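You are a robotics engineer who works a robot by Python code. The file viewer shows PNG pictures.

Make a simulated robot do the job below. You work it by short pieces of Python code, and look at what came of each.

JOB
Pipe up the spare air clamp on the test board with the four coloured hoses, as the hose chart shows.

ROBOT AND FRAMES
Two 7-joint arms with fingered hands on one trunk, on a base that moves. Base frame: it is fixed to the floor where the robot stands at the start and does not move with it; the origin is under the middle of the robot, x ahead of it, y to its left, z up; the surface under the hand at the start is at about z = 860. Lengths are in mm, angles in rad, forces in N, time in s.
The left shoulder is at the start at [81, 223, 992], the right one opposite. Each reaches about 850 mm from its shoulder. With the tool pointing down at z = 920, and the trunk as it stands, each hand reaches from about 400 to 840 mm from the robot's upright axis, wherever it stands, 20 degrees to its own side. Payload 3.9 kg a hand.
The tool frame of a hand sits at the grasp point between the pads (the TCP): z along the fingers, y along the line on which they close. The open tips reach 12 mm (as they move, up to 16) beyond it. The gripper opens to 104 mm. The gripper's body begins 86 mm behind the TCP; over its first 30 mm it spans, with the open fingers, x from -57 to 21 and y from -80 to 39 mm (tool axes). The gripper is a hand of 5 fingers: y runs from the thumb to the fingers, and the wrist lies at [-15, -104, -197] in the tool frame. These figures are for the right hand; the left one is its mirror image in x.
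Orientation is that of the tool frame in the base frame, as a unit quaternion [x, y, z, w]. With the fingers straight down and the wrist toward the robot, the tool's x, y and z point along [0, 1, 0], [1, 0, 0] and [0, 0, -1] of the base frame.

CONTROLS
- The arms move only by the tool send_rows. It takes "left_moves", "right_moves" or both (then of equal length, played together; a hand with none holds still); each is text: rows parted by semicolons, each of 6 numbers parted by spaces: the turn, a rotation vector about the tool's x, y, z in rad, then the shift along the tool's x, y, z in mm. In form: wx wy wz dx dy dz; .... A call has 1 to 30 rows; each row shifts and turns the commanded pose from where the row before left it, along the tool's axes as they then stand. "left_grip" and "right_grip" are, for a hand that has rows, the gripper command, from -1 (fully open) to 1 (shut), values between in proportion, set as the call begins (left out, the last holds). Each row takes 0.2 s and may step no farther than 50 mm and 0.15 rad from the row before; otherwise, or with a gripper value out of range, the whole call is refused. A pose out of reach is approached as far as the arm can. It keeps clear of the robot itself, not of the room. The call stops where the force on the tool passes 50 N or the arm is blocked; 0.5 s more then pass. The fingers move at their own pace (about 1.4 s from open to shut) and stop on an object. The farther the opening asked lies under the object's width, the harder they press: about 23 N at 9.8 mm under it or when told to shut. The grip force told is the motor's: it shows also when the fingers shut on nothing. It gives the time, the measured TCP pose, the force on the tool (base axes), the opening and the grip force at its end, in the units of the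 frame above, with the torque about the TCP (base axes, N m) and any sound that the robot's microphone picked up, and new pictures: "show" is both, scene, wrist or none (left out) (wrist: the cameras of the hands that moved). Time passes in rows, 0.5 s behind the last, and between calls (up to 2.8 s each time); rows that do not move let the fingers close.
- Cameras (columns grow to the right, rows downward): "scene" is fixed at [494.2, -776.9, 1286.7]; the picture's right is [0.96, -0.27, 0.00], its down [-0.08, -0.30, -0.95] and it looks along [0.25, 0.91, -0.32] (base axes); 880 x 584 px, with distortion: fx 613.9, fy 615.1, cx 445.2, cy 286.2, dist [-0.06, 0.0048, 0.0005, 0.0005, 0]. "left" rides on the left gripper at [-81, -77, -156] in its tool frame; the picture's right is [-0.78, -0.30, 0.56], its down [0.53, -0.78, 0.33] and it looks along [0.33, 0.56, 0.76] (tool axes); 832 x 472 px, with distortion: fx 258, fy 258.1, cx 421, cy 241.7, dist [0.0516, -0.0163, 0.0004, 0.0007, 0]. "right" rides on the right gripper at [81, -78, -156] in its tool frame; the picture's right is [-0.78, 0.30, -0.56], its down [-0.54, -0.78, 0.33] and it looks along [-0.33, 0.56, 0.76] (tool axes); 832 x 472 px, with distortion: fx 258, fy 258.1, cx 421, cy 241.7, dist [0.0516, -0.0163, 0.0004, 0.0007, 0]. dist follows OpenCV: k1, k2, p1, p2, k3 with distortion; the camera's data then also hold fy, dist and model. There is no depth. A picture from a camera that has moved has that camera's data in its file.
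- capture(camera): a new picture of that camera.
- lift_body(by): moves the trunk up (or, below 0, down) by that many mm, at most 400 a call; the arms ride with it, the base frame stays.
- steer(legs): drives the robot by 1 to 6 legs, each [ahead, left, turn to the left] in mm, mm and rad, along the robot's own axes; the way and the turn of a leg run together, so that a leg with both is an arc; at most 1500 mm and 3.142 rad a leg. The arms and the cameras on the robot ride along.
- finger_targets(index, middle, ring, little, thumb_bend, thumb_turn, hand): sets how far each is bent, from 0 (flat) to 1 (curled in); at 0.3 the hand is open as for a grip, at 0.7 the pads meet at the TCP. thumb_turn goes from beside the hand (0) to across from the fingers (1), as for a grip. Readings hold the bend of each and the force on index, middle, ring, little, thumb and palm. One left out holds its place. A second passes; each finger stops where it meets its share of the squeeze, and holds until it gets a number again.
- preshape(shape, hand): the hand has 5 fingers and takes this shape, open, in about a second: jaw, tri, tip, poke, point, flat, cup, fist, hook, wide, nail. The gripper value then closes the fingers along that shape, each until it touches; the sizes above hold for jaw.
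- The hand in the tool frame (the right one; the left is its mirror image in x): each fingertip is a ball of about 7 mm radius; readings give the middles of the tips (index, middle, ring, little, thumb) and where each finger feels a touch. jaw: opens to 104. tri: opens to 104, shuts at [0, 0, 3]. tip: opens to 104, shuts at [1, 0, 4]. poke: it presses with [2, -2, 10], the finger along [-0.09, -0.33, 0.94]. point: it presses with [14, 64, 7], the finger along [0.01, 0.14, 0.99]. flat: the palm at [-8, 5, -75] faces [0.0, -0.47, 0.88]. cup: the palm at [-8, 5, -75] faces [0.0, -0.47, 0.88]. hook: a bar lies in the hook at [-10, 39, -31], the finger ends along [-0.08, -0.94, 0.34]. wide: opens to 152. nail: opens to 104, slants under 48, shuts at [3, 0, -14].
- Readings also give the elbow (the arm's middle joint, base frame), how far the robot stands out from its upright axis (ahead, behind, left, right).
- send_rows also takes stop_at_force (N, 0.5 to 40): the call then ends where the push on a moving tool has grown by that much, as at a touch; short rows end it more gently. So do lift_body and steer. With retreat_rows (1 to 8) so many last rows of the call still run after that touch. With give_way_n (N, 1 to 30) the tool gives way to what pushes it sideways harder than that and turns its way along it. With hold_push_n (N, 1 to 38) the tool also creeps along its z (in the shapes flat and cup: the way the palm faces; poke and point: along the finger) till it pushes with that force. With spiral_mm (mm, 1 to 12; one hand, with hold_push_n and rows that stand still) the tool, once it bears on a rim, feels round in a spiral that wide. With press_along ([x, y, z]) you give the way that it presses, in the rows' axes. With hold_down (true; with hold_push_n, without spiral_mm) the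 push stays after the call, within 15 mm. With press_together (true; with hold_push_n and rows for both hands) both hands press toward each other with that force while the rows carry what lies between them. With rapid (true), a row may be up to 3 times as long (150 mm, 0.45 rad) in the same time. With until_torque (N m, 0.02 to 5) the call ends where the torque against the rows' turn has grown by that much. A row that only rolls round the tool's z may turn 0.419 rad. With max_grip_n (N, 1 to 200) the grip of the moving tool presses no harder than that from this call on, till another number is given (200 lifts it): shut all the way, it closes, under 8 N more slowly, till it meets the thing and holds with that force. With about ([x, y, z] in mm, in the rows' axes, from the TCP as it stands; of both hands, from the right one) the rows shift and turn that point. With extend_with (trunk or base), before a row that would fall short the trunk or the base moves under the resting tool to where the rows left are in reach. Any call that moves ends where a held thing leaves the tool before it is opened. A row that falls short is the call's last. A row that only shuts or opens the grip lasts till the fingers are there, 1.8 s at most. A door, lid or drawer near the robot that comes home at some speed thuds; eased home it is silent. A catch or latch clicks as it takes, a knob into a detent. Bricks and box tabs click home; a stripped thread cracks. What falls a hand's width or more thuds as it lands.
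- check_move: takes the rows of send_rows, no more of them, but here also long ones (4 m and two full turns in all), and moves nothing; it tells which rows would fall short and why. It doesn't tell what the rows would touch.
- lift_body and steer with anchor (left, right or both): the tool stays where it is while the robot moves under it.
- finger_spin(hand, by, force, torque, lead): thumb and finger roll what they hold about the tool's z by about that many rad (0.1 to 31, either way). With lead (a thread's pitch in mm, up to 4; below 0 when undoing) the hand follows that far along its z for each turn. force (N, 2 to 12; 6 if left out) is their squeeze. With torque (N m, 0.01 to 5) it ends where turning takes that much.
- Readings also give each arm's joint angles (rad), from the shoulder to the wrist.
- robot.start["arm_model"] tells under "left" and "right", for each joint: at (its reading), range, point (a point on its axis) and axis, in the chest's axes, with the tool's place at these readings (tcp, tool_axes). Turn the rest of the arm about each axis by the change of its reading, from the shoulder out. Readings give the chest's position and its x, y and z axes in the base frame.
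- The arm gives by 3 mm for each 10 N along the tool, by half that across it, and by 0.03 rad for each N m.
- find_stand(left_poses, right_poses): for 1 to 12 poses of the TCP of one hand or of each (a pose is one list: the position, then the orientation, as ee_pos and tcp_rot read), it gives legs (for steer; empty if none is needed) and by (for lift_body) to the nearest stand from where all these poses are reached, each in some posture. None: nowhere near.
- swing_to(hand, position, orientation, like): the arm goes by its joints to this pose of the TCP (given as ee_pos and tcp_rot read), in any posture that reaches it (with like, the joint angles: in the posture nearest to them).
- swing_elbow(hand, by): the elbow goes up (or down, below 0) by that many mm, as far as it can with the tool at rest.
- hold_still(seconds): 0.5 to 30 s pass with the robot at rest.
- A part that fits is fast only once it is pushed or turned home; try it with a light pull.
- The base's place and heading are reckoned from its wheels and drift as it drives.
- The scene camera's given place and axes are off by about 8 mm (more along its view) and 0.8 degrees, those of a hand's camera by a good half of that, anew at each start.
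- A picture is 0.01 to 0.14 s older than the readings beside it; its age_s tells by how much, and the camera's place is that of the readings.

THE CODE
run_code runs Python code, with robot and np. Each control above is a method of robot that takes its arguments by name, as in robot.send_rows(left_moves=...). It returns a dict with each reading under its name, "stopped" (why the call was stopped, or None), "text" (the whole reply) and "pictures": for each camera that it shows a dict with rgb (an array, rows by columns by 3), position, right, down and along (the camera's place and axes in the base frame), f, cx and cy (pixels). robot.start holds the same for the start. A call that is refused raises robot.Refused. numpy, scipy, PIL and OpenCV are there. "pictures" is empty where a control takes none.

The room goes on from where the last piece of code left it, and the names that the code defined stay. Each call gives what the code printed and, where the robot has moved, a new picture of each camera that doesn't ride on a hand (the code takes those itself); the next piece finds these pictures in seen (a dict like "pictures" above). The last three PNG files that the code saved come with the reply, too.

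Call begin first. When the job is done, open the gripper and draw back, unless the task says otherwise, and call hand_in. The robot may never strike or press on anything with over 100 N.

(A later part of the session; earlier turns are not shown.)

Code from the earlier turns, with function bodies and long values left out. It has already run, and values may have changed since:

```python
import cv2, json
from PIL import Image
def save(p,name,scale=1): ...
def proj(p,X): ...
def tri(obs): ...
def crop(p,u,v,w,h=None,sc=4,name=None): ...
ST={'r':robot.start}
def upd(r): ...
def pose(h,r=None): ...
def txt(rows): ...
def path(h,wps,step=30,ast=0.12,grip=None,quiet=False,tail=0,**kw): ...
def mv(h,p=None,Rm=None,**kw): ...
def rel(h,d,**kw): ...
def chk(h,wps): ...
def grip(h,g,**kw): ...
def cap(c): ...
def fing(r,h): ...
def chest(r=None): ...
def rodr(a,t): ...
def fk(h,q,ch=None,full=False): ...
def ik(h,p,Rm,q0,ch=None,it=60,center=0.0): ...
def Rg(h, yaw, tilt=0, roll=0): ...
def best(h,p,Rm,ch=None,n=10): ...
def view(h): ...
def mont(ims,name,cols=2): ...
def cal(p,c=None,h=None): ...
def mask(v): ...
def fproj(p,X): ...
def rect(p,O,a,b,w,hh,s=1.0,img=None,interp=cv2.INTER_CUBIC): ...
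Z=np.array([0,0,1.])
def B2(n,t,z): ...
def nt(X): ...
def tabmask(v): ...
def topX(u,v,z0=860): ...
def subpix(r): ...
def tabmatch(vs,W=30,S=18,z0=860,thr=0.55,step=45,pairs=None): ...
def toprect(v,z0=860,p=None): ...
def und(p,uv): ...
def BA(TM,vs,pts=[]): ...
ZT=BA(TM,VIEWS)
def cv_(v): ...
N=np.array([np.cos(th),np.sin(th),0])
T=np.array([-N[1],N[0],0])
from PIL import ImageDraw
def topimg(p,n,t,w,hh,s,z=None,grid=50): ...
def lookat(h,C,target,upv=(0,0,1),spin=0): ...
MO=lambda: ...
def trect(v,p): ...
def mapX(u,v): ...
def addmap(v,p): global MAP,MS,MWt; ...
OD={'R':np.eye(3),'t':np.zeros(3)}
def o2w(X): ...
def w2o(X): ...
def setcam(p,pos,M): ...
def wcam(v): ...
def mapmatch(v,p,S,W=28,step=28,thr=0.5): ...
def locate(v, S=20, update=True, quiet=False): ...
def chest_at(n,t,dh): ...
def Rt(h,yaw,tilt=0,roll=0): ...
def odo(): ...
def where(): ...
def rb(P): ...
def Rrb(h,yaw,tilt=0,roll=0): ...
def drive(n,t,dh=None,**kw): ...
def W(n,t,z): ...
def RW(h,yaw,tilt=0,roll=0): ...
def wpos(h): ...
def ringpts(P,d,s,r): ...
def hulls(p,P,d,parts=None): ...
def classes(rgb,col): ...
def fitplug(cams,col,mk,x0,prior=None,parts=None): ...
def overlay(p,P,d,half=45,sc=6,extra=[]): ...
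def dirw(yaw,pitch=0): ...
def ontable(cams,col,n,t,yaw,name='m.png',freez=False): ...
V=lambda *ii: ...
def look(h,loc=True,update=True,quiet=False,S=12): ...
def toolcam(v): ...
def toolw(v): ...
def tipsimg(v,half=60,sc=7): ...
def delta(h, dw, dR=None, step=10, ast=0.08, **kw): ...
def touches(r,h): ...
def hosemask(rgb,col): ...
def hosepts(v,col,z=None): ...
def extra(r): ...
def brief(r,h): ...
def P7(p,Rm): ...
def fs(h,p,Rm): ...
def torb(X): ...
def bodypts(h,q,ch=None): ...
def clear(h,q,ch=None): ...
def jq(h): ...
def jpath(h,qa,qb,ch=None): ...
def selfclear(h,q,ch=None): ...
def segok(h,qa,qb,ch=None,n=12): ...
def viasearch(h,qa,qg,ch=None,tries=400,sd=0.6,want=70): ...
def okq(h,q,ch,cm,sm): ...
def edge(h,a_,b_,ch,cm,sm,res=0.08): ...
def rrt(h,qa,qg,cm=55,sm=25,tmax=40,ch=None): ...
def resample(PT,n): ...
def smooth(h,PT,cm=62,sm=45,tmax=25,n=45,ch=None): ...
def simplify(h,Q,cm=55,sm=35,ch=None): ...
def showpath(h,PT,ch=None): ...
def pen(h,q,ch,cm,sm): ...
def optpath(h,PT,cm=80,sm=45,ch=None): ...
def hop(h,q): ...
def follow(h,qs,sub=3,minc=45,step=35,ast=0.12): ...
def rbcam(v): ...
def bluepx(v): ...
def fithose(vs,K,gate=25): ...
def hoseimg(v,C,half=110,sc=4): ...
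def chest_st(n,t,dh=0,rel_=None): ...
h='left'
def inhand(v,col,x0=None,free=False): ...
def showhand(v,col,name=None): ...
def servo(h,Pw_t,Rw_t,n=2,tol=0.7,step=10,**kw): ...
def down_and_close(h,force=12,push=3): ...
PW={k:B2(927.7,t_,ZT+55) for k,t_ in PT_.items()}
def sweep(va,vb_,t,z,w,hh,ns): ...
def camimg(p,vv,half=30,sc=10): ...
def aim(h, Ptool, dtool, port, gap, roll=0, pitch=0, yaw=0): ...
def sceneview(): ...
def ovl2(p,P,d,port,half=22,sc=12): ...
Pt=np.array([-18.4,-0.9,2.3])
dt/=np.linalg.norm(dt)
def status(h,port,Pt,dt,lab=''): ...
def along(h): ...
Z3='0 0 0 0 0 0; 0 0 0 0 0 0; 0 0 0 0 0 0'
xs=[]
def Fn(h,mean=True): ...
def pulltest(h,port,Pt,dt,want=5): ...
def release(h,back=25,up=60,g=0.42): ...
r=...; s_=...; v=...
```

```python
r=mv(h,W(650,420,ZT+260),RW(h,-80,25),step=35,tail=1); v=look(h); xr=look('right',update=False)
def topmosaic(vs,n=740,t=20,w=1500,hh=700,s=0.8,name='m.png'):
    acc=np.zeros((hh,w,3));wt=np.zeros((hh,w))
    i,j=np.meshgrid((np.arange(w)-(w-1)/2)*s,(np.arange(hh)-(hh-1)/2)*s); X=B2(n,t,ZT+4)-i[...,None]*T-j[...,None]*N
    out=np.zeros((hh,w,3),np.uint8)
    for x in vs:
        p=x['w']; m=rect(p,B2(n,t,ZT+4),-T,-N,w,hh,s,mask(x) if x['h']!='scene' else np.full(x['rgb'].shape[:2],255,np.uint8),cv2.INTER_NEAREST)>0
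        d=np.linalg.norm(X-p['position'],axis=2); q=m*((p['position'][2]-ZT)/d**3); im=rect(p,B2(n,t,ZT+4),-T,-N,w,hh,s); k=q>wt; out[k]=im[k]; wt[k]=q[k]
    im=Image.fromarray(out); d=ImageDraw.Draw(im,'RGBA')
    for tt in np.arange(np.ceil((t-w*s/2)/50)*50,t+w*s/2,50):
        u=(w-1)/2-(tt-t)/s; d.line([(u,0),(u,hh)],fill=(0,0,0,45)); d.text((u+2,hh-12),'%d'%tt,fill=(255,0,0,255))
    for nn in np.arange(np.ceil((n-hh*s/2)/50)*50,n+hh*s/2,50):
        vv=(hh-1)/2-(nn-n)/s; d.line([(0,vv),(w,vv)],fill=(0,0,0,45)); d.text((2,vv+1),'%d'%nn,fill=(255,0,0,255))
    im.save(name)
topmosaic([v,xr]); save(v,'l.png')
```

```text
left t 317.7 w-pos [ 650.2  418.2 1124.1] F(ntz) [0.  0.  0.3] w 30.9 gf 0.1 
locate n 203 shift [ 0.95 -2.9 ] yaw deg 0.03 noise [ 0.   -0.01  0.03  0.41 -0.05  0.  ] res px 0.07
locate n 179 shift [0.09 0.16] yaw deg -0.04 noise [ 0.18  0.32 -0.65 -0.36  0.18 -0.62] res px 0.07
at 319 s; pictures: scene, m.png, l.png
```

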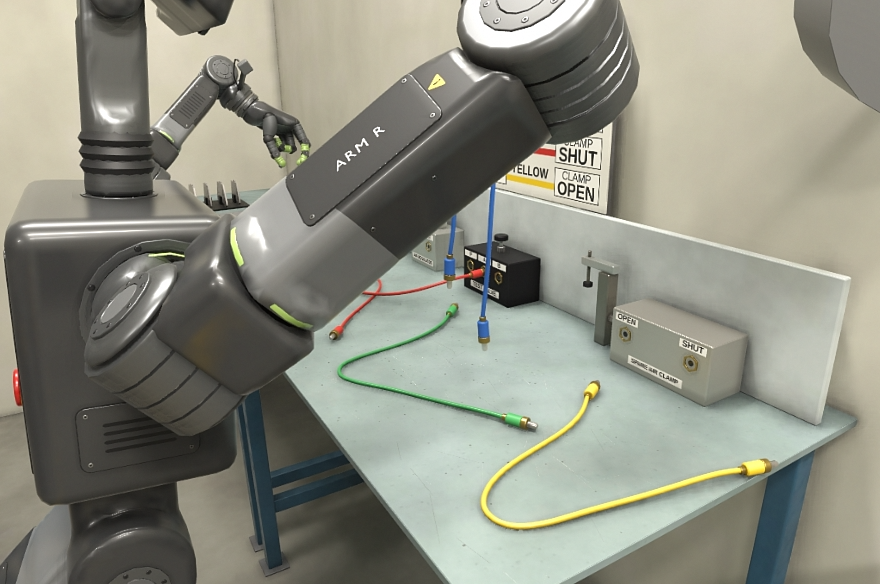

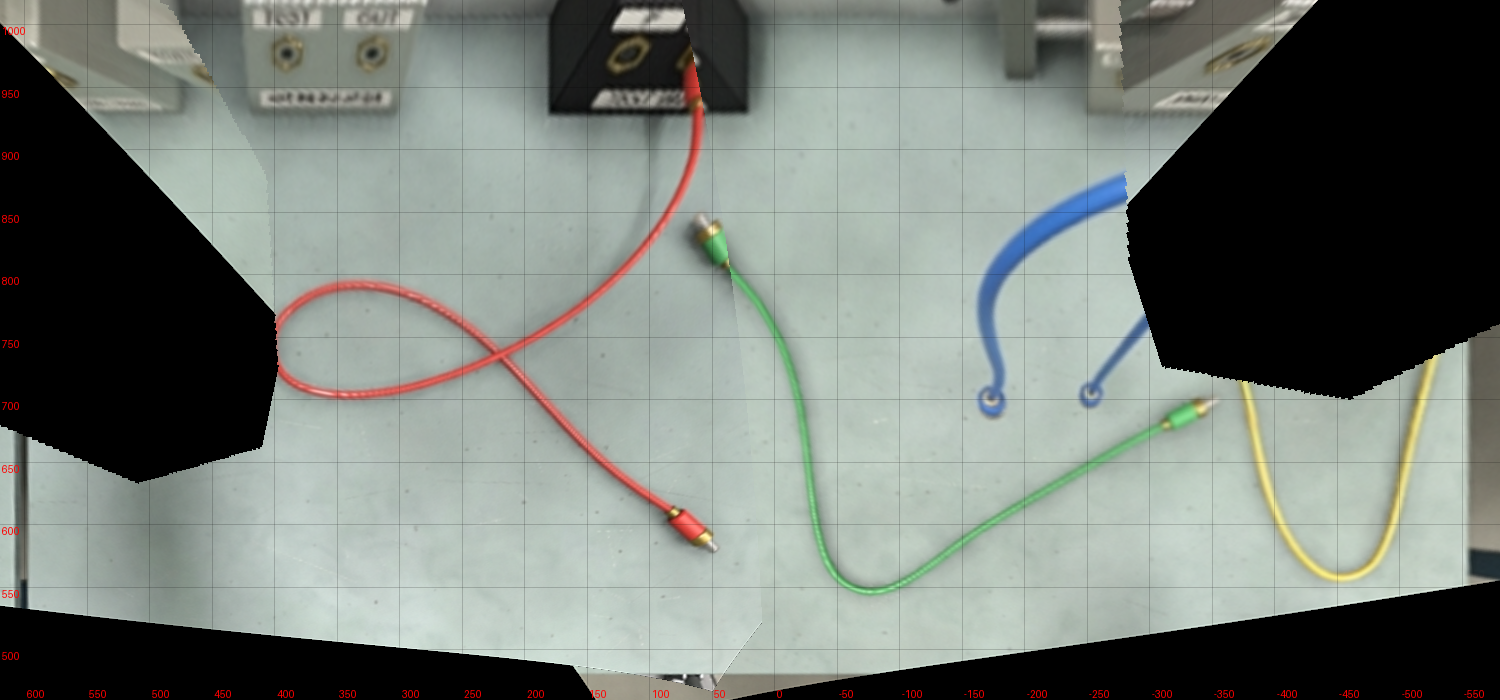

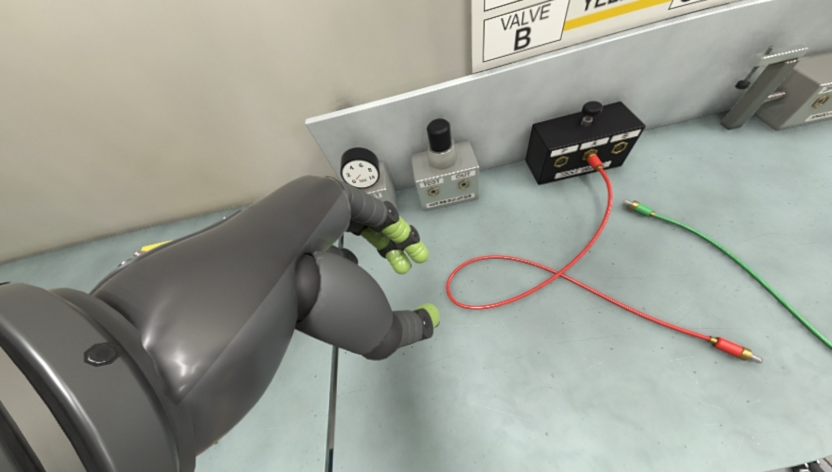

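```python
mv('left',rb((400,430,1200)),Rrb('left',-90,10),step=35)
r=drive(195,280,stop_at_force=25); print(extra(r))
h='right'; xr=look(h,S=20); print(where())
arc=[(W(885,255,ZT+385),RW(h,90,5,0))]
for ro in (20,-20): print(ro,Rt(h,90,5,ro)[:,2]@N)
RO=lambda d:d*np.sign(Rt(h,90,5,20)[:,2]@N)
arc=[(W(880,255,ZT+385),RW(h,88,5,RO(22))),(W(870,255,ZT+340),RW(h,88,5,RO(18))),(W(760,255,ZT+280),RW(h,88,5,RO(5))),(W(650,255,ZT+170),RW(h,88,0,0)),(W(590,255,ZT+70),RW(h,88,0,0)),(W(570,255,ZT+16),RW(h,88,0,0))]
rr=chk(h,arc); s_=sceneview(); save(xr,'r.png')
```

```text
left t 321.3 w-pos [ 659.8  218.7 1201.1] F(ntz) [-0.6 -0.4 -0.7] w 30.9 gf 0.1 
drive None now (array([191.05, 287.03]), np.float64(0.6017066038920164)) t 331.8
[]
locate n 158 shift [ 3.06 -6.11] yaw deg -0.48 noise [ 0.02 -0.03  0.79 -0.31  0.01 -0.02] res px 0.06
(array([192.46, 283.2 ]), np.float64(0.12474367154545483))
20 -0.34071865342161006
-20 0.34071865342161006
every row is in reach
right fingertips at the last pose, as now bent (base frame): [[481.0, 409.0, 875.0], [477.0, 397.0, 938.0], [480.0, 381.0, 944.0], [482.0, 369.0, 950.0], [475.0, 404.0, 876.0]]
at 333 s; pictures: scene, r.png
```

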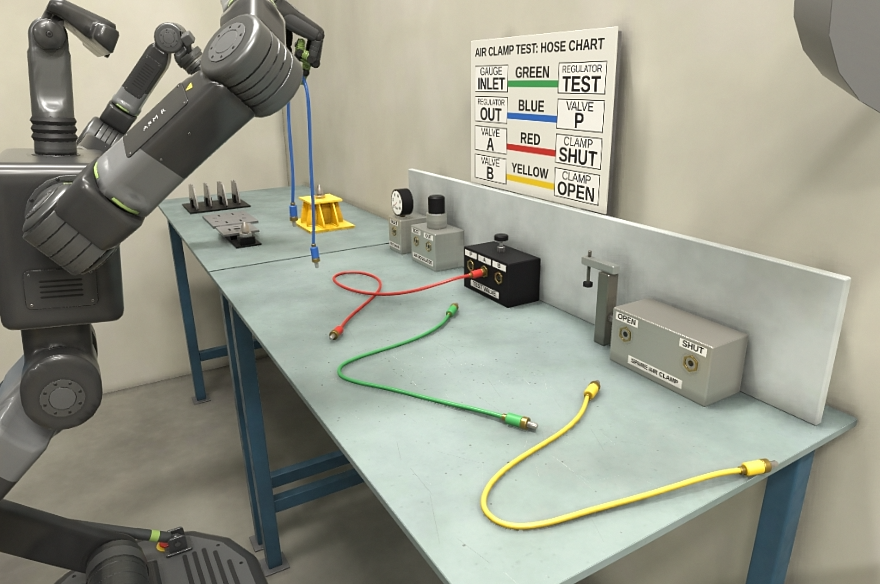

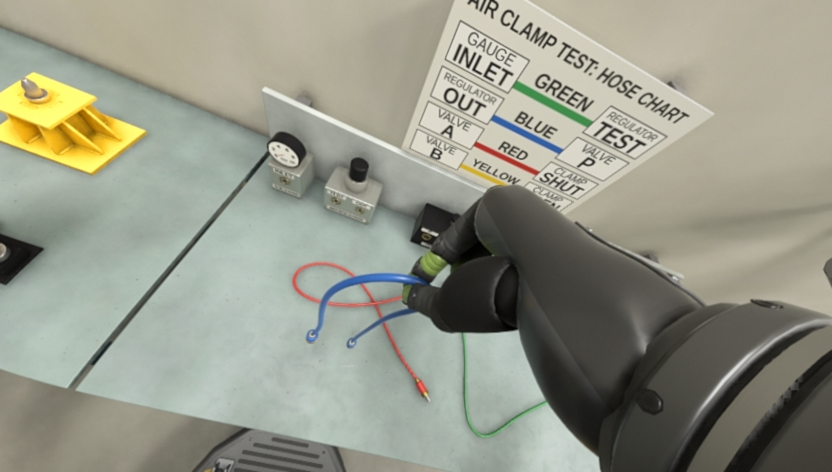

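```python
r=path(h,arc[:1],step=12,ast=0.04,tail=5); s1=sceneview()
r=path(h,arc[1:2],step=6,ast=0.04); s2=sceneview()
r=path(h,arc[2:4],step=12,ast=0.04); s3=sceneview()
r=path(h,arc[4:5],step=12,ast=0.04); xr=look(h); s4=sceneview()
mont([crop(s,400,250,240,160,3) for s in (s1,s2,s3,s4)],'m.png'); save(xr,'r.png')
```

```text
right t 338.5 w-pos [ 879.6  254.5 1247.4] F(ntz) [-0.1  0.5 -1.3] w 0.2 gf 10.2 
right t 341.1 w-pos [ 869.2  255.7 1204.1] F(ntz) [ 0.2  0.  -0.2] w 0.2 gf 10.5 
right t 347.1 w-pos [ 650.5  255.7 1032.5] F(ntz) [-0.1 -0.6 -0.1] w 0.2 gf 10.0 
right t 350.6 w-pos [589.6 255.6 932.4] F(ntz) [-0.2 -0.9  0.5] w 0.2 gf 10.3 
locate n 70 shift [0.23 0.78] yaw deg -0.04 noise [ 0.    0.    0.39 -0.7  -0.14 -0.  ] res px 0.10
at 351 s; pictures: scene, m.png, r.png
```

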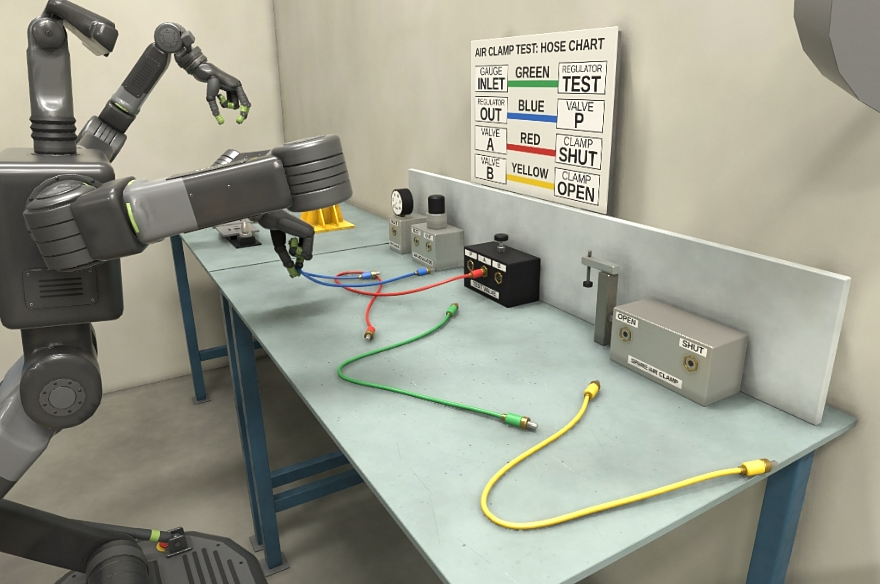

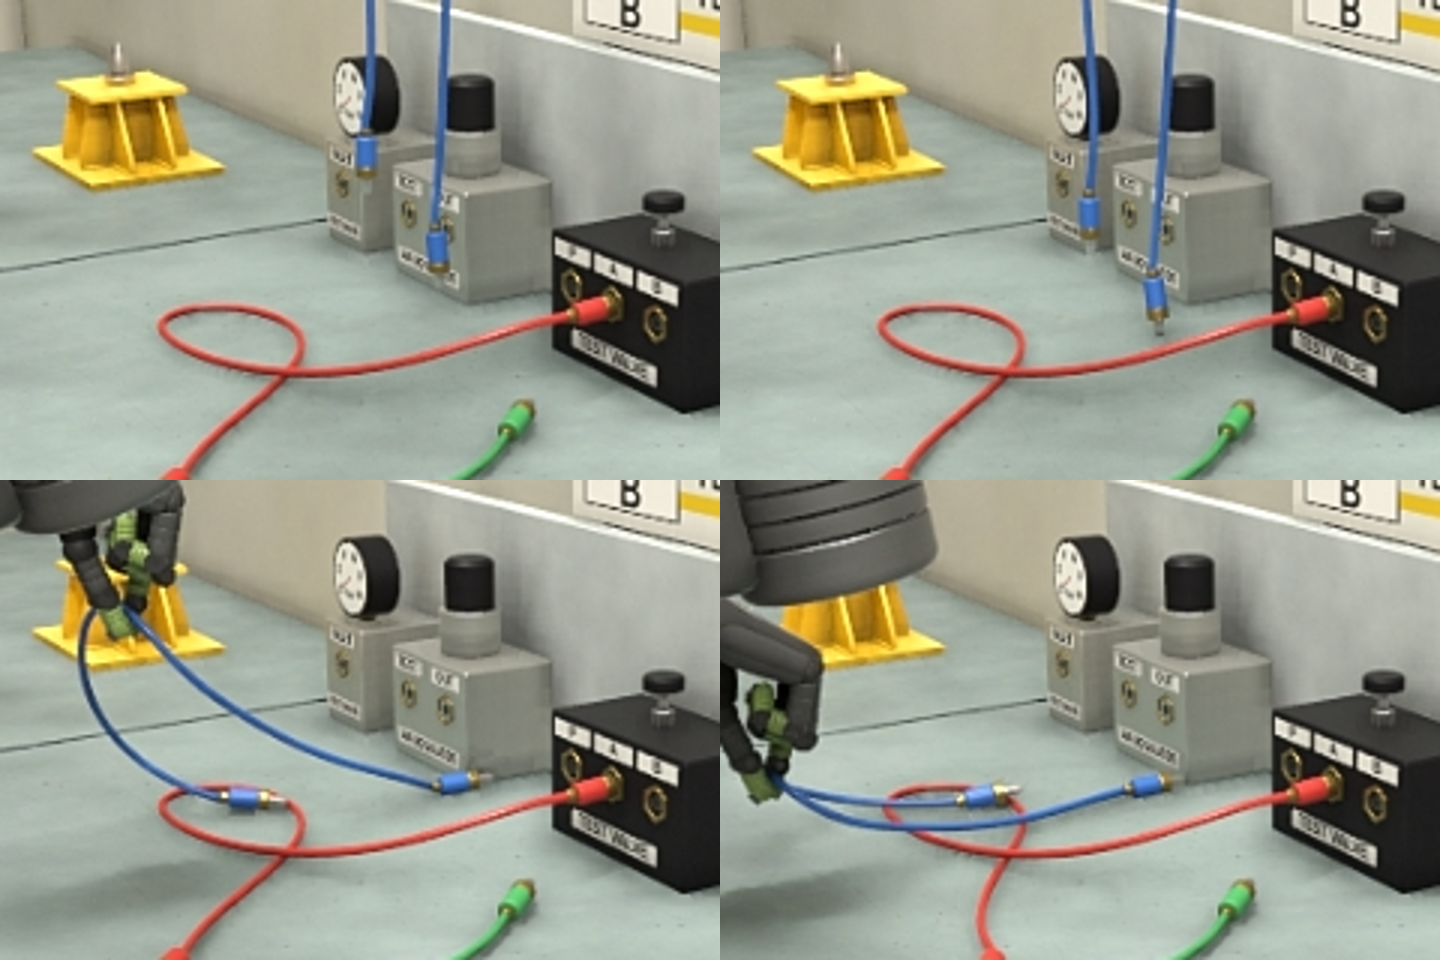

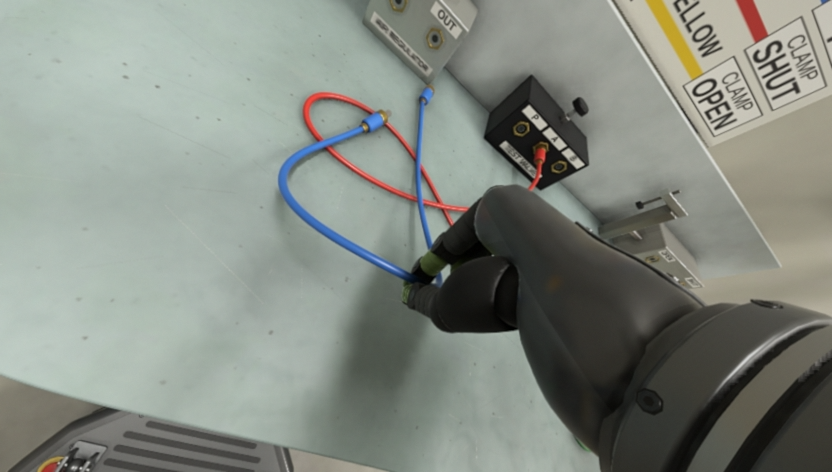

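```python
r=path(h,[(W(566,250,ZT+40),RW(h,88,0,0)),(W(566,250,ZT+17),RW(h,88,0,0))],step=8,tail=2); x1=look(h,quiet=True)
r=grip(h,0.25); r=delta(h,Z*30,step=6); x2=look(h,quiet=True)
r=mv(h,W(600,200,ZT+200),RW(h,70,25),step=25,tail=1); x3=look(h,quiet=True)
r=upd(robot.hold_still(seconds=3)); x4=look(h,quiet=True)
mont([x1,x2,x3,x4],'m.png')
```

```text
right t 353.1 w-pos [565.9 249.3 879.8] F(ntz) [-0.1 -0.8 -1.1] w 0.2 gf 10.4 
right t 357.2 w-pos [567.6 247.3 910.1] F(ntz) [ 0.5  0.6 -1.3] w 39.4 gf 0.1 
right t 359.6 w-pos [ 598.9  201.1 1062.5] F(ntz) [ 0.   0.4 -0.7] w 39.4 gf 0.0
at 363 s; pictures: scene, m.png
```

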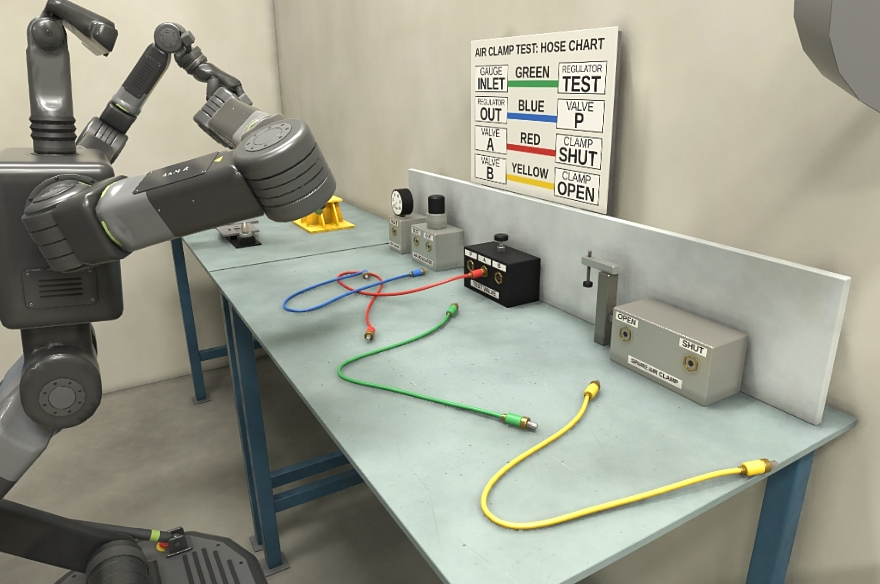

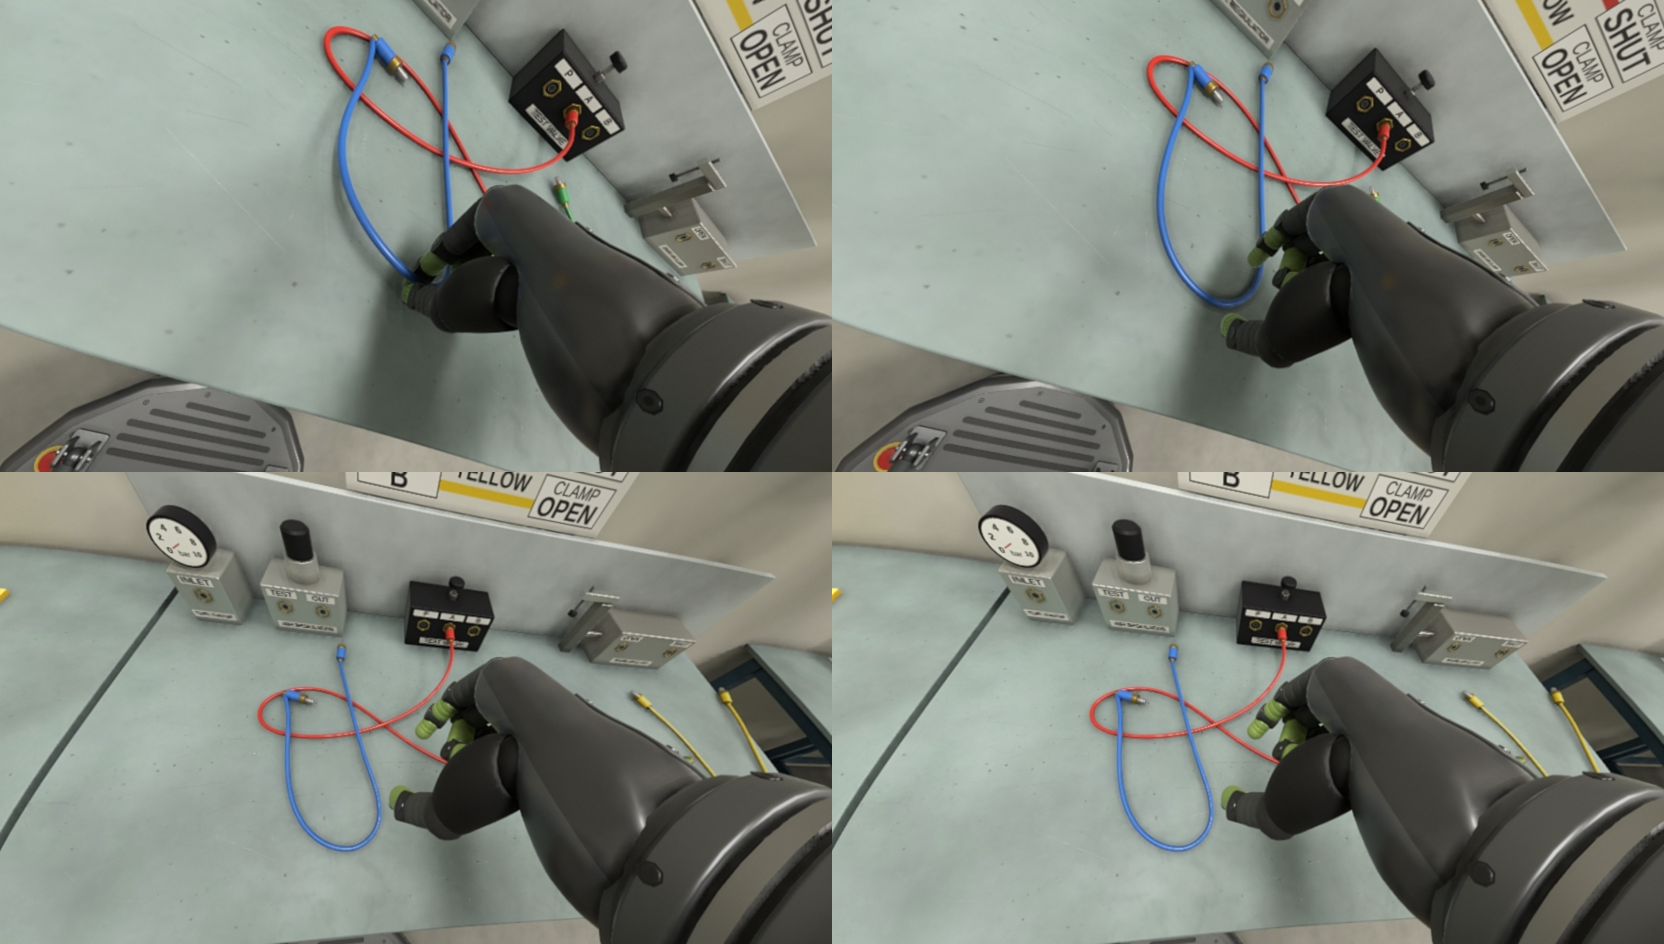

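```python
mv('right',rb((430,-150,1290)),Rrb('right',85,15),step=35); r=upd(robot.preshape(shape='tri',hand='right'))
r=drive(258,-110); h='left'; v=look(h,S=20); print(where())
r=mv(h,W(830,300,ZT+110),RW(h,-20,25),grip=0.45,step=30,tail=1); v=look(h); print(jq(h))
topimg(v['w'],830,310,900,900,0.2,ZT+7.5,10).save('m2.png')
bp=ontable([v['w'],x4['w']],'blue',880,298,3,'m.png')
```

```text
right t 365.0 w-pos [ 625.7  132.9 1291. ] F(ntz) [-0.4 -0.3  0.6] w 39.4 gf 0.0 
drive None now (array([ 257.85, -114.88]), np.float64(0.5239973973096105)) t 369.3
locate n 208 shift [-0.22  5.34] yaw deg -0.31 noise [-0.    0.03 -0.05  0.04 -0.25 -0.01] res px 0.06
(array([ 257.02, -107.83]), np.float64(0.21480409291985772))
left t 374.7 w-pos [828.7 301.6 974.4] F(ntz) [ 0.1 -0.3  0.3] w 27.4 gf 0.2 
locate n 16 shift [-0.53  0.07] yaw deg 0.13 noise [-0.    0.    0.25  0.01 -0.    0.  ] res px 0.17
[ 1.77  1.14 -1.56  1.8   0.89 -1.49  2.02]
blue centre n,t [880.82 298.45] yaw 4.3
at 376 s; pictures: scene, m2.png, m.png
```

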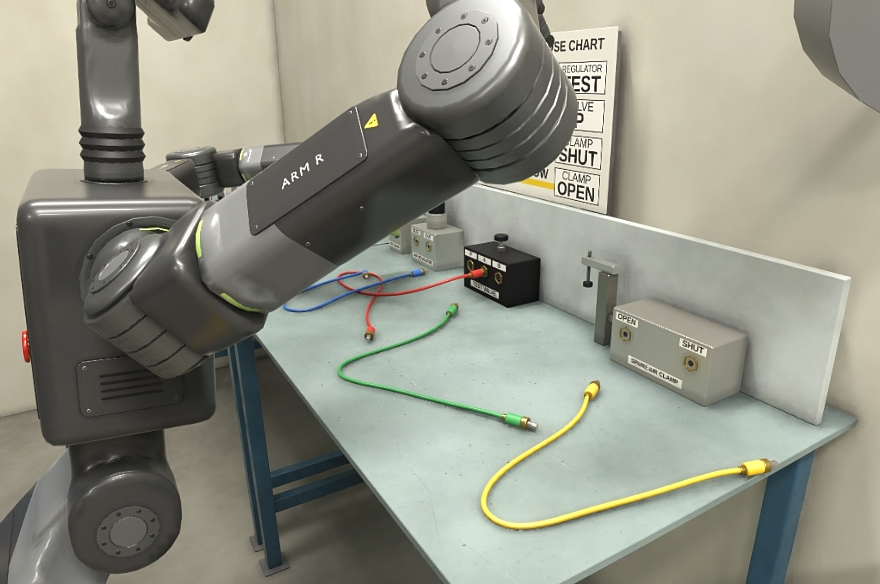

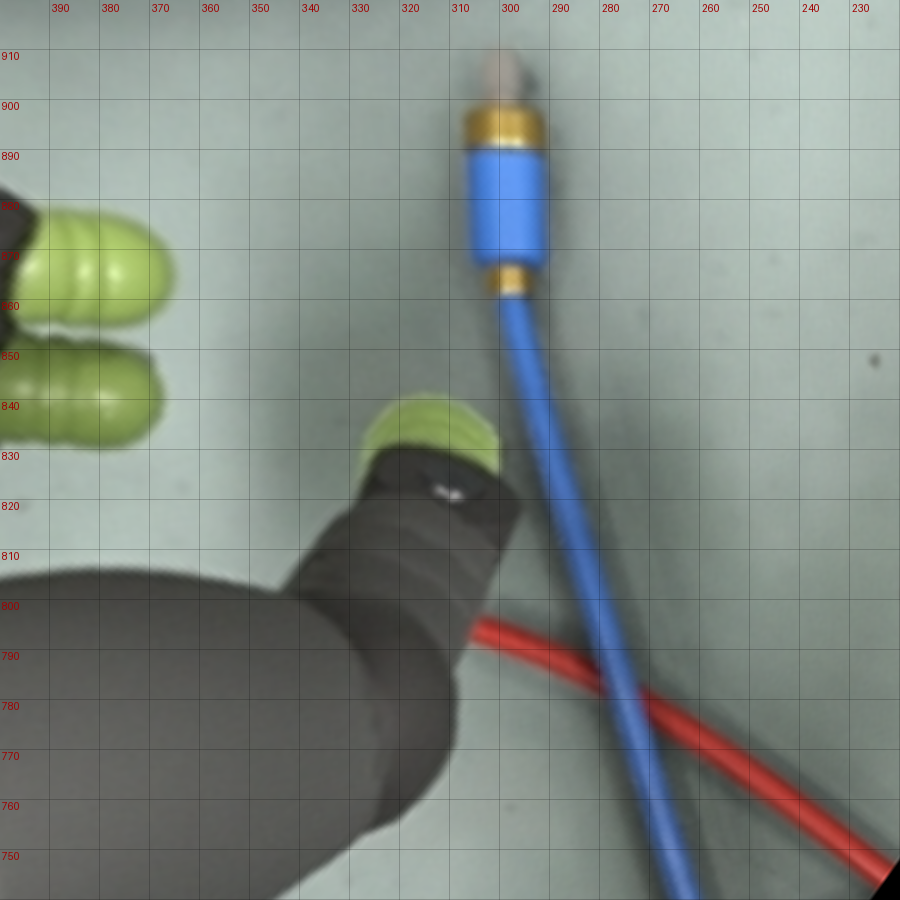

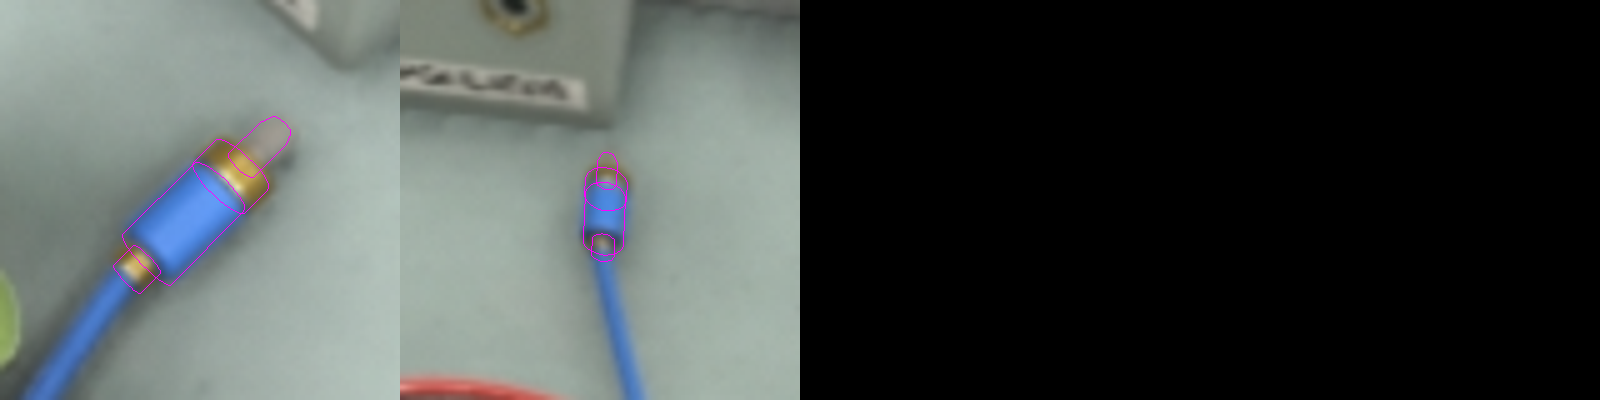

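```python
for x in (x3,x4,xr): addmap(x,x['w'])
def inhand(v,col,x0=None,pitch0=0):
    h=v['h']; sg=1 if h=='right' else -1; c=toolcam(v); c['rgb']=v['rgb']; tp=v['tips']
    y0=(tp[:2,1].mean()+tp[4,1])/2
    def mk(x):
        a,b=np.radians(x[3]*3),np.radians(x[4]*3); d=np.array([sg*np.cos(a)*np.cos(b),np.sin(a)*np.cos(b),np.sin(b)]); return np.array([0,x[1],x[2]])+d*x[0],d
    x=fitplug([c],col,mk,x0 if x0 is not None else [18,y0,3,0,pitch0/3],prior=lambda x:np.array([(x[1]-y0)*2,x[3]*1,(x[4]-pitch0/3)*2,(x[2]-3)*1.5]))
    return x,mk(x),c
def showhand(v,col,pitch0=7):
    x,(P,d),c=inhand(v,col,pitch0=pitch0); print('  inhand ahead %.1f y %.1f z %.1f yaw %.1f pitch %.1f'%(x[0],x[1],x[2],x[3]*3,x[4]*3),'tip',P+d*13); v['P'],v['d']=P,d
    return overlay(c,P,d,half=40,sc=5)
def pick(h,col,n,t,yaw,tilt=7,g=0.47,back=3.0,side=0,force=12,lift=15,roll=0):
    tgt=B2(n,t,ZT)-dirw(yaw)*back+dirw(yaw+90)*side; Rw=Rt(h,yaw,tilt,roll)
    r=mv(h,w2o(tgt+Z*45),OD['R'].T@Rw,grip=g,step=20,ast=0.08,tail=1)
    if extra(r): return None
    v0=servo(h,tgt+Z*22,Rw)
    r=delta(h,-Z*16,step=1.5,stop_at_force=2.5,quiet=True)
    r=upd(robot.send_rows(**{h+'_moves':Z3},hold_push_n=3)); print('  down ff',r[h+'_finger forces'],wpos(h))
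    r=grip(h,1.0,max_grip_n=force,hold_push_n=3); fing(r,h); touches(r,h)
    r=delta(h,Z*lift,step=4,tail=2); fing(r,h); touches(r,h); v1=look(h,quiet=True)
    return v0,v1
v0,v1=pick(h,'blue',881.3,298.5,4)
mont([crop(v0,425,285,80,80,5),showhand(v1,'blue')],'m.png')
```

```text
left t 380.5 w-pos [877.6 297.3 907.8] F(ntz) [-0.6 -0.1 -0.4] w 26.4 gf 0.1 
servo err ntz [ 0.  -0.7  1.2]
left t 389.2 w-pos [876.7 298.6 873. ] F(ntz) [-0.2  0.1  0.4] w 26.9 gf 0.0 ["stopped in row 10 (left hand): the force on the tool changed by as much as was asked; the commanded pose now lies on the row's line, as far along as the tool got"]
  down ff [0.0, 4.0, 0.0, 0.1, 0.1, 0.1] [877.34 298.72 872.  ]
  tips [[-8.8, 13.1, 3.5], [8.7, 14.0, 4.0], [24.1, -7.6, -60.3], [35.6, -8.5, -67.5], [0.3, -11.7, 3.1]] bend [0.66, 0.65, 0.98, 1.0, 0.67, 1.0] ff [5.5, 8.6, 0.1, 0.1, 10.9, 0.0] w 10.4
   left_touch [[-9.4, 8.2, 5.0], [9.9, 10.0, 5.8], None, None, [0.2, -6.4, 2.9]]
left t 393.8 w-pos [879.  298.6 887.7] F(ntz) [-0.8  0.2  0.5] w 10.2 gf 12.1 
  tips [[-8.3, 13.5, 3.9], [9.0, 13.2, 3.8], [24.9, -4.3, -64.8], [36.9, -5.8, -70.8], [0.4, -12.6, 3.3]] bend [0.66, 0.65, 1.0, 1.0, 0.67, 1.0] ff [5.2, 5.8, 0.0, 0.1, 11.2, 0.0] w 10.2
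   left_touch [[-8.7, 7.9, 4.9], [9.0, 9.3, 4.2], None, None, [0.5, -5.8, 3.3]]
  inhand ahead 17.8 y -0.2 z 3.7 yaw -1.1 pitch 6.7 tip [-30.57  -0.83   7.26]
at 395 s; pictures: scene, m.png
```

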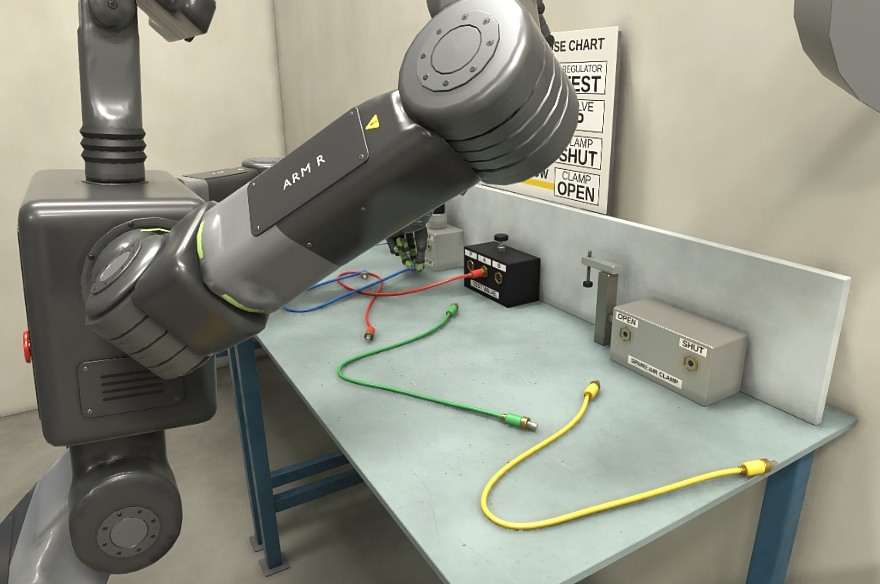

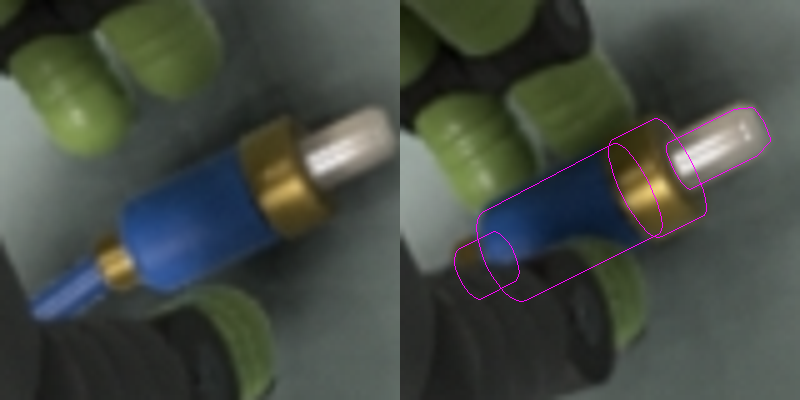

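```python
def approach(h,col,port,v1,via=(),roll=-8,pitch=1.5,pitch0=7,gap=7):
    Pt,dt=v1['P'],v1['d']; sg=1 if h=='left' else -1
    Pg,Rg_=aim(h,Pt,dt,port,gap,roll*sg,pitch)
    r=path(h,list(via)+[(w2o(Pg-N*22+Z*4),OD['R'].T@Rg_)],step=14,ast=0.07,tail=1)
    if extra(r): return None
    v=look(h,quiet=True); im=showhand(v,col,pitch0); touches(ST['r'],h); Pt=(Pt+v['P'])/2; dt=dt+v['d']; dt/=np.linalg.norm(dt)
    Pg,Rg_=aim(h,Pt,dt,port,gap,roll*sg,pitch)
    v=servo(h,Pg,Rg_,step=6); Pw,Rw=toolw(v); s_=sceneview(); print(jq(h),'cam',nt(v['w']['position']).round())
    u,w=fproj(s_,port-N*15)
    mont([showhand(v,col,pitch0),overlay(s_,Pw+Rw@Pt,Rw@dt,20,10,extra=[ringpts(port,N,0,4.3)]),crop(s_,u,w,40,40,10)],'m.png',3)
    return Pt,dt
for k in PW: PW[k]=PW[k]-Z*0.4
Pt,dt=approach(h,'blue',PW['P'],v1,via=[(W(866,285,ZT+60),None)])
```

```text
left t 399.8 w-pos [865.1 149.7 923.3] F(ntz) [-0.6 -0.7 -0.2] w 11.1 gf 11.4 
  inhand ahead 17.9 y -0.3 z 3.3 yaw -2.4 pitch 7.3 tip [-30.64  -1.52   7.28]
   left_touch [[-8.8, 7.9, 5.2], [8.9, 8.1, 3.3], None, None, [0.3, -7.3, 2.7]]
servo err ntz [-0.1 -0.2 -0.8]
[ 1.68  0.47 -1.52  1.14  1.08 -1.84  2.25] cam [ 949.   98. 1087.]
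  inhand ahead 18.2 y -0.3 z 3.4 yaw -0.7 pitch 6.6 tip [-30.98  -0.67   7.01]
at 409 s; pictures: scene, m.png
```

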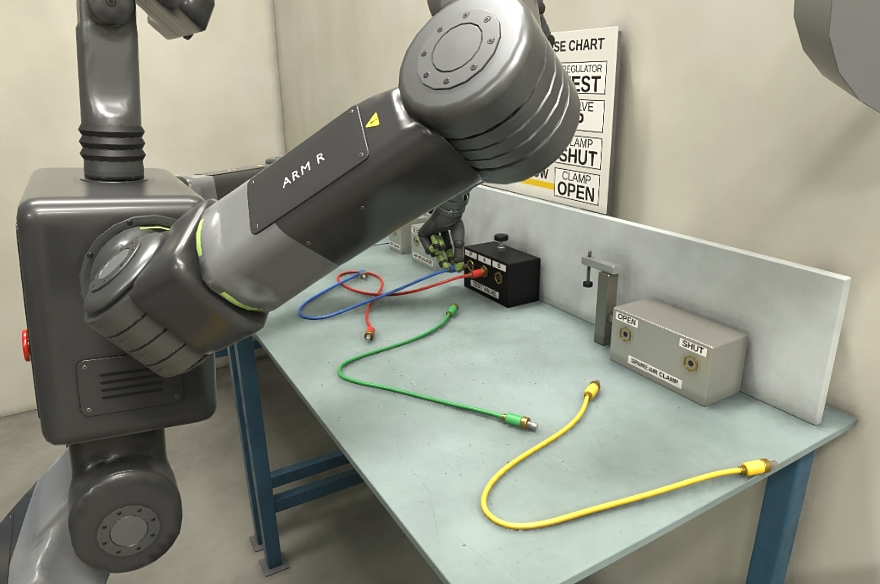

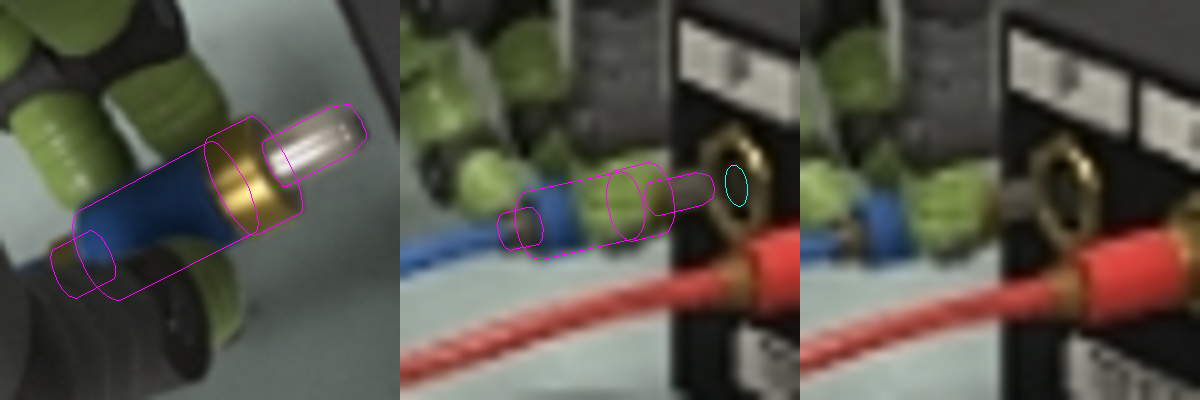

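```python
def depth(v,port,Pt,dt):
    Pw,Rw=toolw(v); return (Pw+Rw@(Pt+dt*13)-port)@N
def stat2(h,port,Pt,dt,lab=''):
    v=look(h,quiet=True); Pw,Rw=toolw(v); r=ST['r']
    print(lab,'tip-port',nt(Pw+Rw@(Pt+dt*13)-port).round(1),'F',Fn(h).round(1),'T',r[h+'_wrist_torque'],'ff',[r[h+'_finger forces'][i] for i in(0,1,4,5)],'camn %.0f'%nt(v['w']['position'])[0],extra(r) or ''); return v
def insert(h,port,Pt,dt,fmax=26):
    snap=False
    r=delta(h,N*17,step=1.0,stop_at_force=4,quiet=True); snap|='snap' in r['text']; v=stat2(h,port,Pt,dt,'touch')
    if depth(v,port,Pt,dt)<5.5:
        r=upd(robot.send_rows(**{h+'_moves':Z3},hold_push_n=10,spiral_mm=3.5,press_along=along(h),max_grip_n=16)); print(extra(r)); snap|='snap' in r['text']; v=stat2(h,port,Pt,dt,'spiral')
        if depth(v,port,Pt,dt)<5.5: print('NOT IN'); return False,v
    for i in range(7):
        if snap: break
        f=Fn(h); lat=np.clip(f[1:]*0.25,-1,1)
        r=delta(h,N*(4 if i==0 else 2.2)+T*lat[0]+Z*lat[1],step=0.8,stop_at_force=14,max_grip_n=23,quiet=True); snap|='snap' in r['text']
        if extra(r): print(extra(r))
        v=stat2(h,port,Pt,dt,'push'); snap|='snap' in ST['r']['text']
        if Fn(h)[0]<-fmax or depth(v,port,Pt,dt)>21: break
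    print('SNAP' if snap else 'no snap'); return snap,v
def pulltest(h,port,Pt,dt,want=5):
    for i in range(8):
        f=Fn(h)[0]
        if f>want: break
        delta(h,-N*float(np.clip((want+2-f)*0.35,1.2,5)),step=1.0,quiet=True,stop_at_force=28); v=stat2(h,port,Pt,dt,'pull')
        if depth(v,port,Pt,dt)<6: print('CAME OUT'); return False
    return True
ok,v=insert(h,PW['P'],Pt,dt)
if ok and pulltest(h,PW['P'],Pt,dt):
    release(h); r=mv(h,W(760,230,ZT+130),RW(h,-45,25),step=25,tail=1); v=look(h); s_=sceneview()
    mont([overlay(v['w'],PW['P'],N,36,6),overlay(s_,PW['P'],N,18,12)],'m.png'); save(v,'l.png')
else: mont([crop(v,425,280,80,80,6),crop(sceneview(),466,268,44,44,11)],'m.png')
```

```text
left t 414.5 w-pos [902.  152.7 919.7] F(ntz) [-1.6  0.2  0.7] w 10.2 gf 12.7 ["stopped in row 15 (left hand): the force on the tool changed by as much as was asked; the commanded pose now lies on the row's line, as far along as the tool got"]
touch tip-port [5.9 0.6 0. ] F [-1.5  0.9 -0.6] T [0.0, 0.03, 0.02] ff [6.0, 5.5, 10.8, 0.0] camn 962 
push tip-port [ 7.7  1.5 -0.4] F [-6.4  0.9 -0.2] T [0.01, 0.04, 0.03] ff [10.4, 11.7, 21.0, 0.1] camn 964 
push tip-port [ 9.   1.3 -0.2] F [-10.2   0.9   0.6] T [0.02, 0.04, 0.04] ff [11.4, 11.5, 21.6, 0.0] camn 966 
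push tip-port [ 9.4  1.2 -0.5] F [-12.3  -0.    1. ] T [0.0, 0.07, 0.05] ff [11.2, 11.8, 22.6, 0.0] camn 966 
push tip-port [10.2  1.1 -0.3] F [-15.4   1.2   0.4] T [0.01, 0.04, 0.05] ff [11.5, 12.2, 23.2, 0.0] camn 967 
['heard: snap']
push tip-port [14.   0.7  0.1] F [-12.3   0.1   0.7] T [-0.02, 0.01, 0.01] ff [11.1, 11.4, 23.1, 0.1] camn 971 
SNAP
pull tip-port [12.7 -0.   0.2] F [-4.3 -0.9  0.1] T [0.0, 0.01, -0.06] ff [10.5, 10.8, 22.3, 0.1] camn 969 
pull tip-port [9.6 0.4 0.3] F [ 2.9 -0.5  2. ] T [0.06, 0.0, 0.02] ff [10.8, 10.4, 20.4, 0.1] camn 965 
pull tip-port [9.8 0.8 1.1] F [4.4 0.1 1.7] T [-0.01, -0.06, 0.05] ff [9.9, 9.4, 19.7, 0.0] camn 965 
pull tip-port [8.7 0.7 1.8] F [ 6.5 -0.3  3.5] T [0.0, -0.06, 0.04] ff [10.7, 8.8, 18.3, 0.0] camn 964 
left t 444.6 w-pos [905.1 151.9 922.3] F(ntz) [0.3 0.  0.6] w 32.3 gf 0.1 
left t 448.6 w-pos [853.9 152.3 978.4] F(ntz) [-0.3 -0.2 -0.1] w 32.4 gf 0.0 
left t 451.2 w-pos [759.9 228.7 992.5] F(ntz) [-0.6 -0.7  0.7] w 32.4 gf 0.0 
locate n 37 shift [ 1.74 -0.59] yaw deg 0.03 noise [ 0.01 -0.    0.36  0.04 -0.01  0.  ] res px 0.06
at 454 s; pictures: scene, m.png, l.png
```

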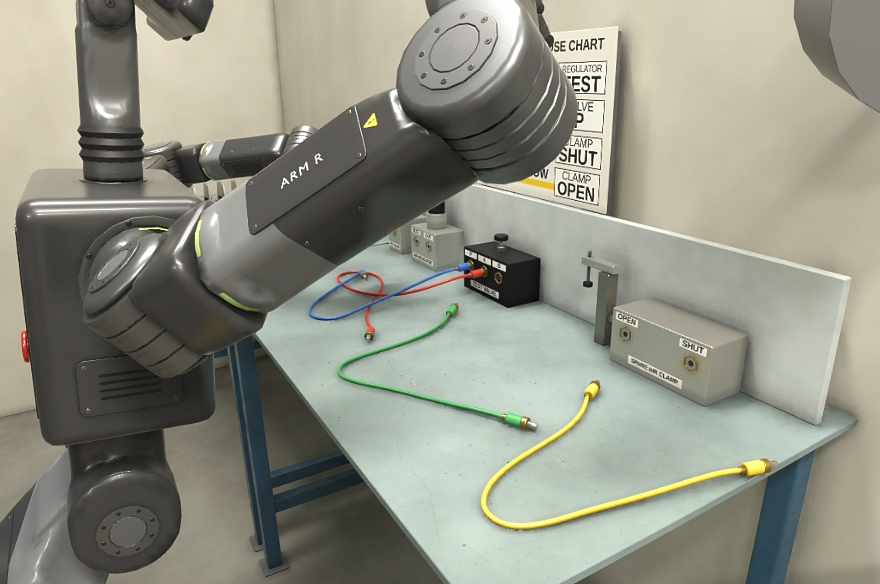

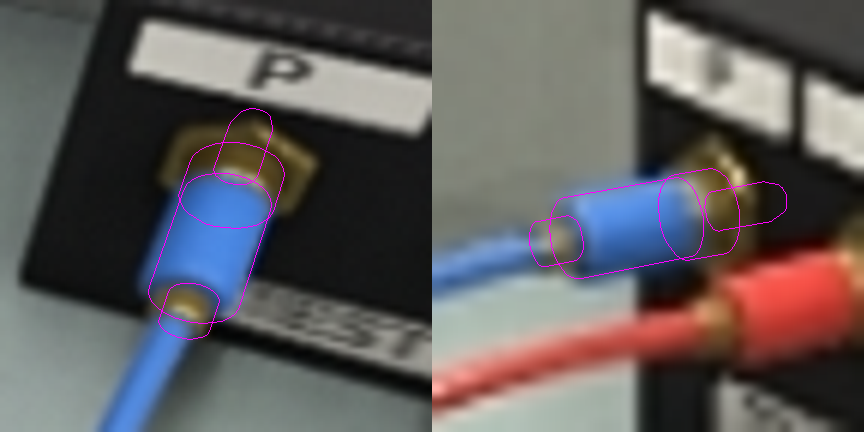

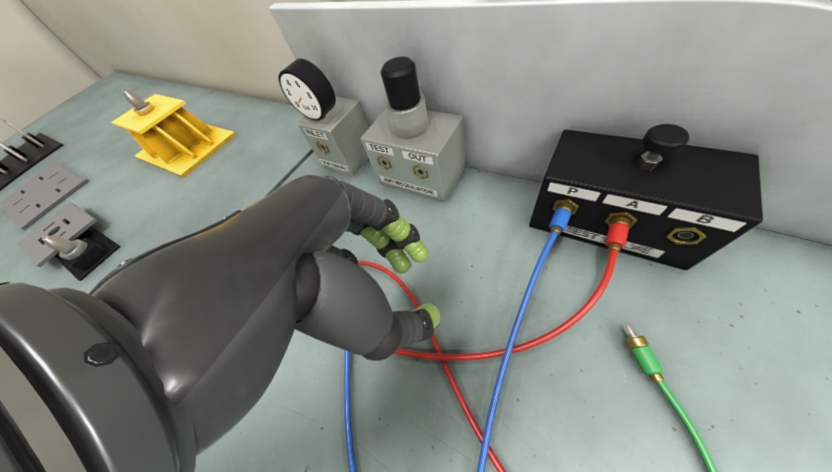

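```python
r=mv(h,W(770,385,ZT+100),RW(h,-95,5),grip=0.47,step=25,tail=1); v=look(h); print(jq(h))
topimg(v['w'],765,320,900,800,0.2,ZT+7.5,10).save('m2.png'); save(v,'l.png')
```

```text
left t 457.7 w-pos [771.6 384.9 962.9] F(ntz) [ 0.  -0.6 -0.9] w 28.3 gf 0.0 
locate n 37 shift [0.1  1.39] yaw deg -0.05 noise [ 0.    0.01 -0.04 -0.21 -0.1  -0.  ] res px 0.08
[ 1.85  1.4  -1.63  1.49  1.68 -1.05  0.01]
at 459 s; pictures: scene, m2.png, l.png
```

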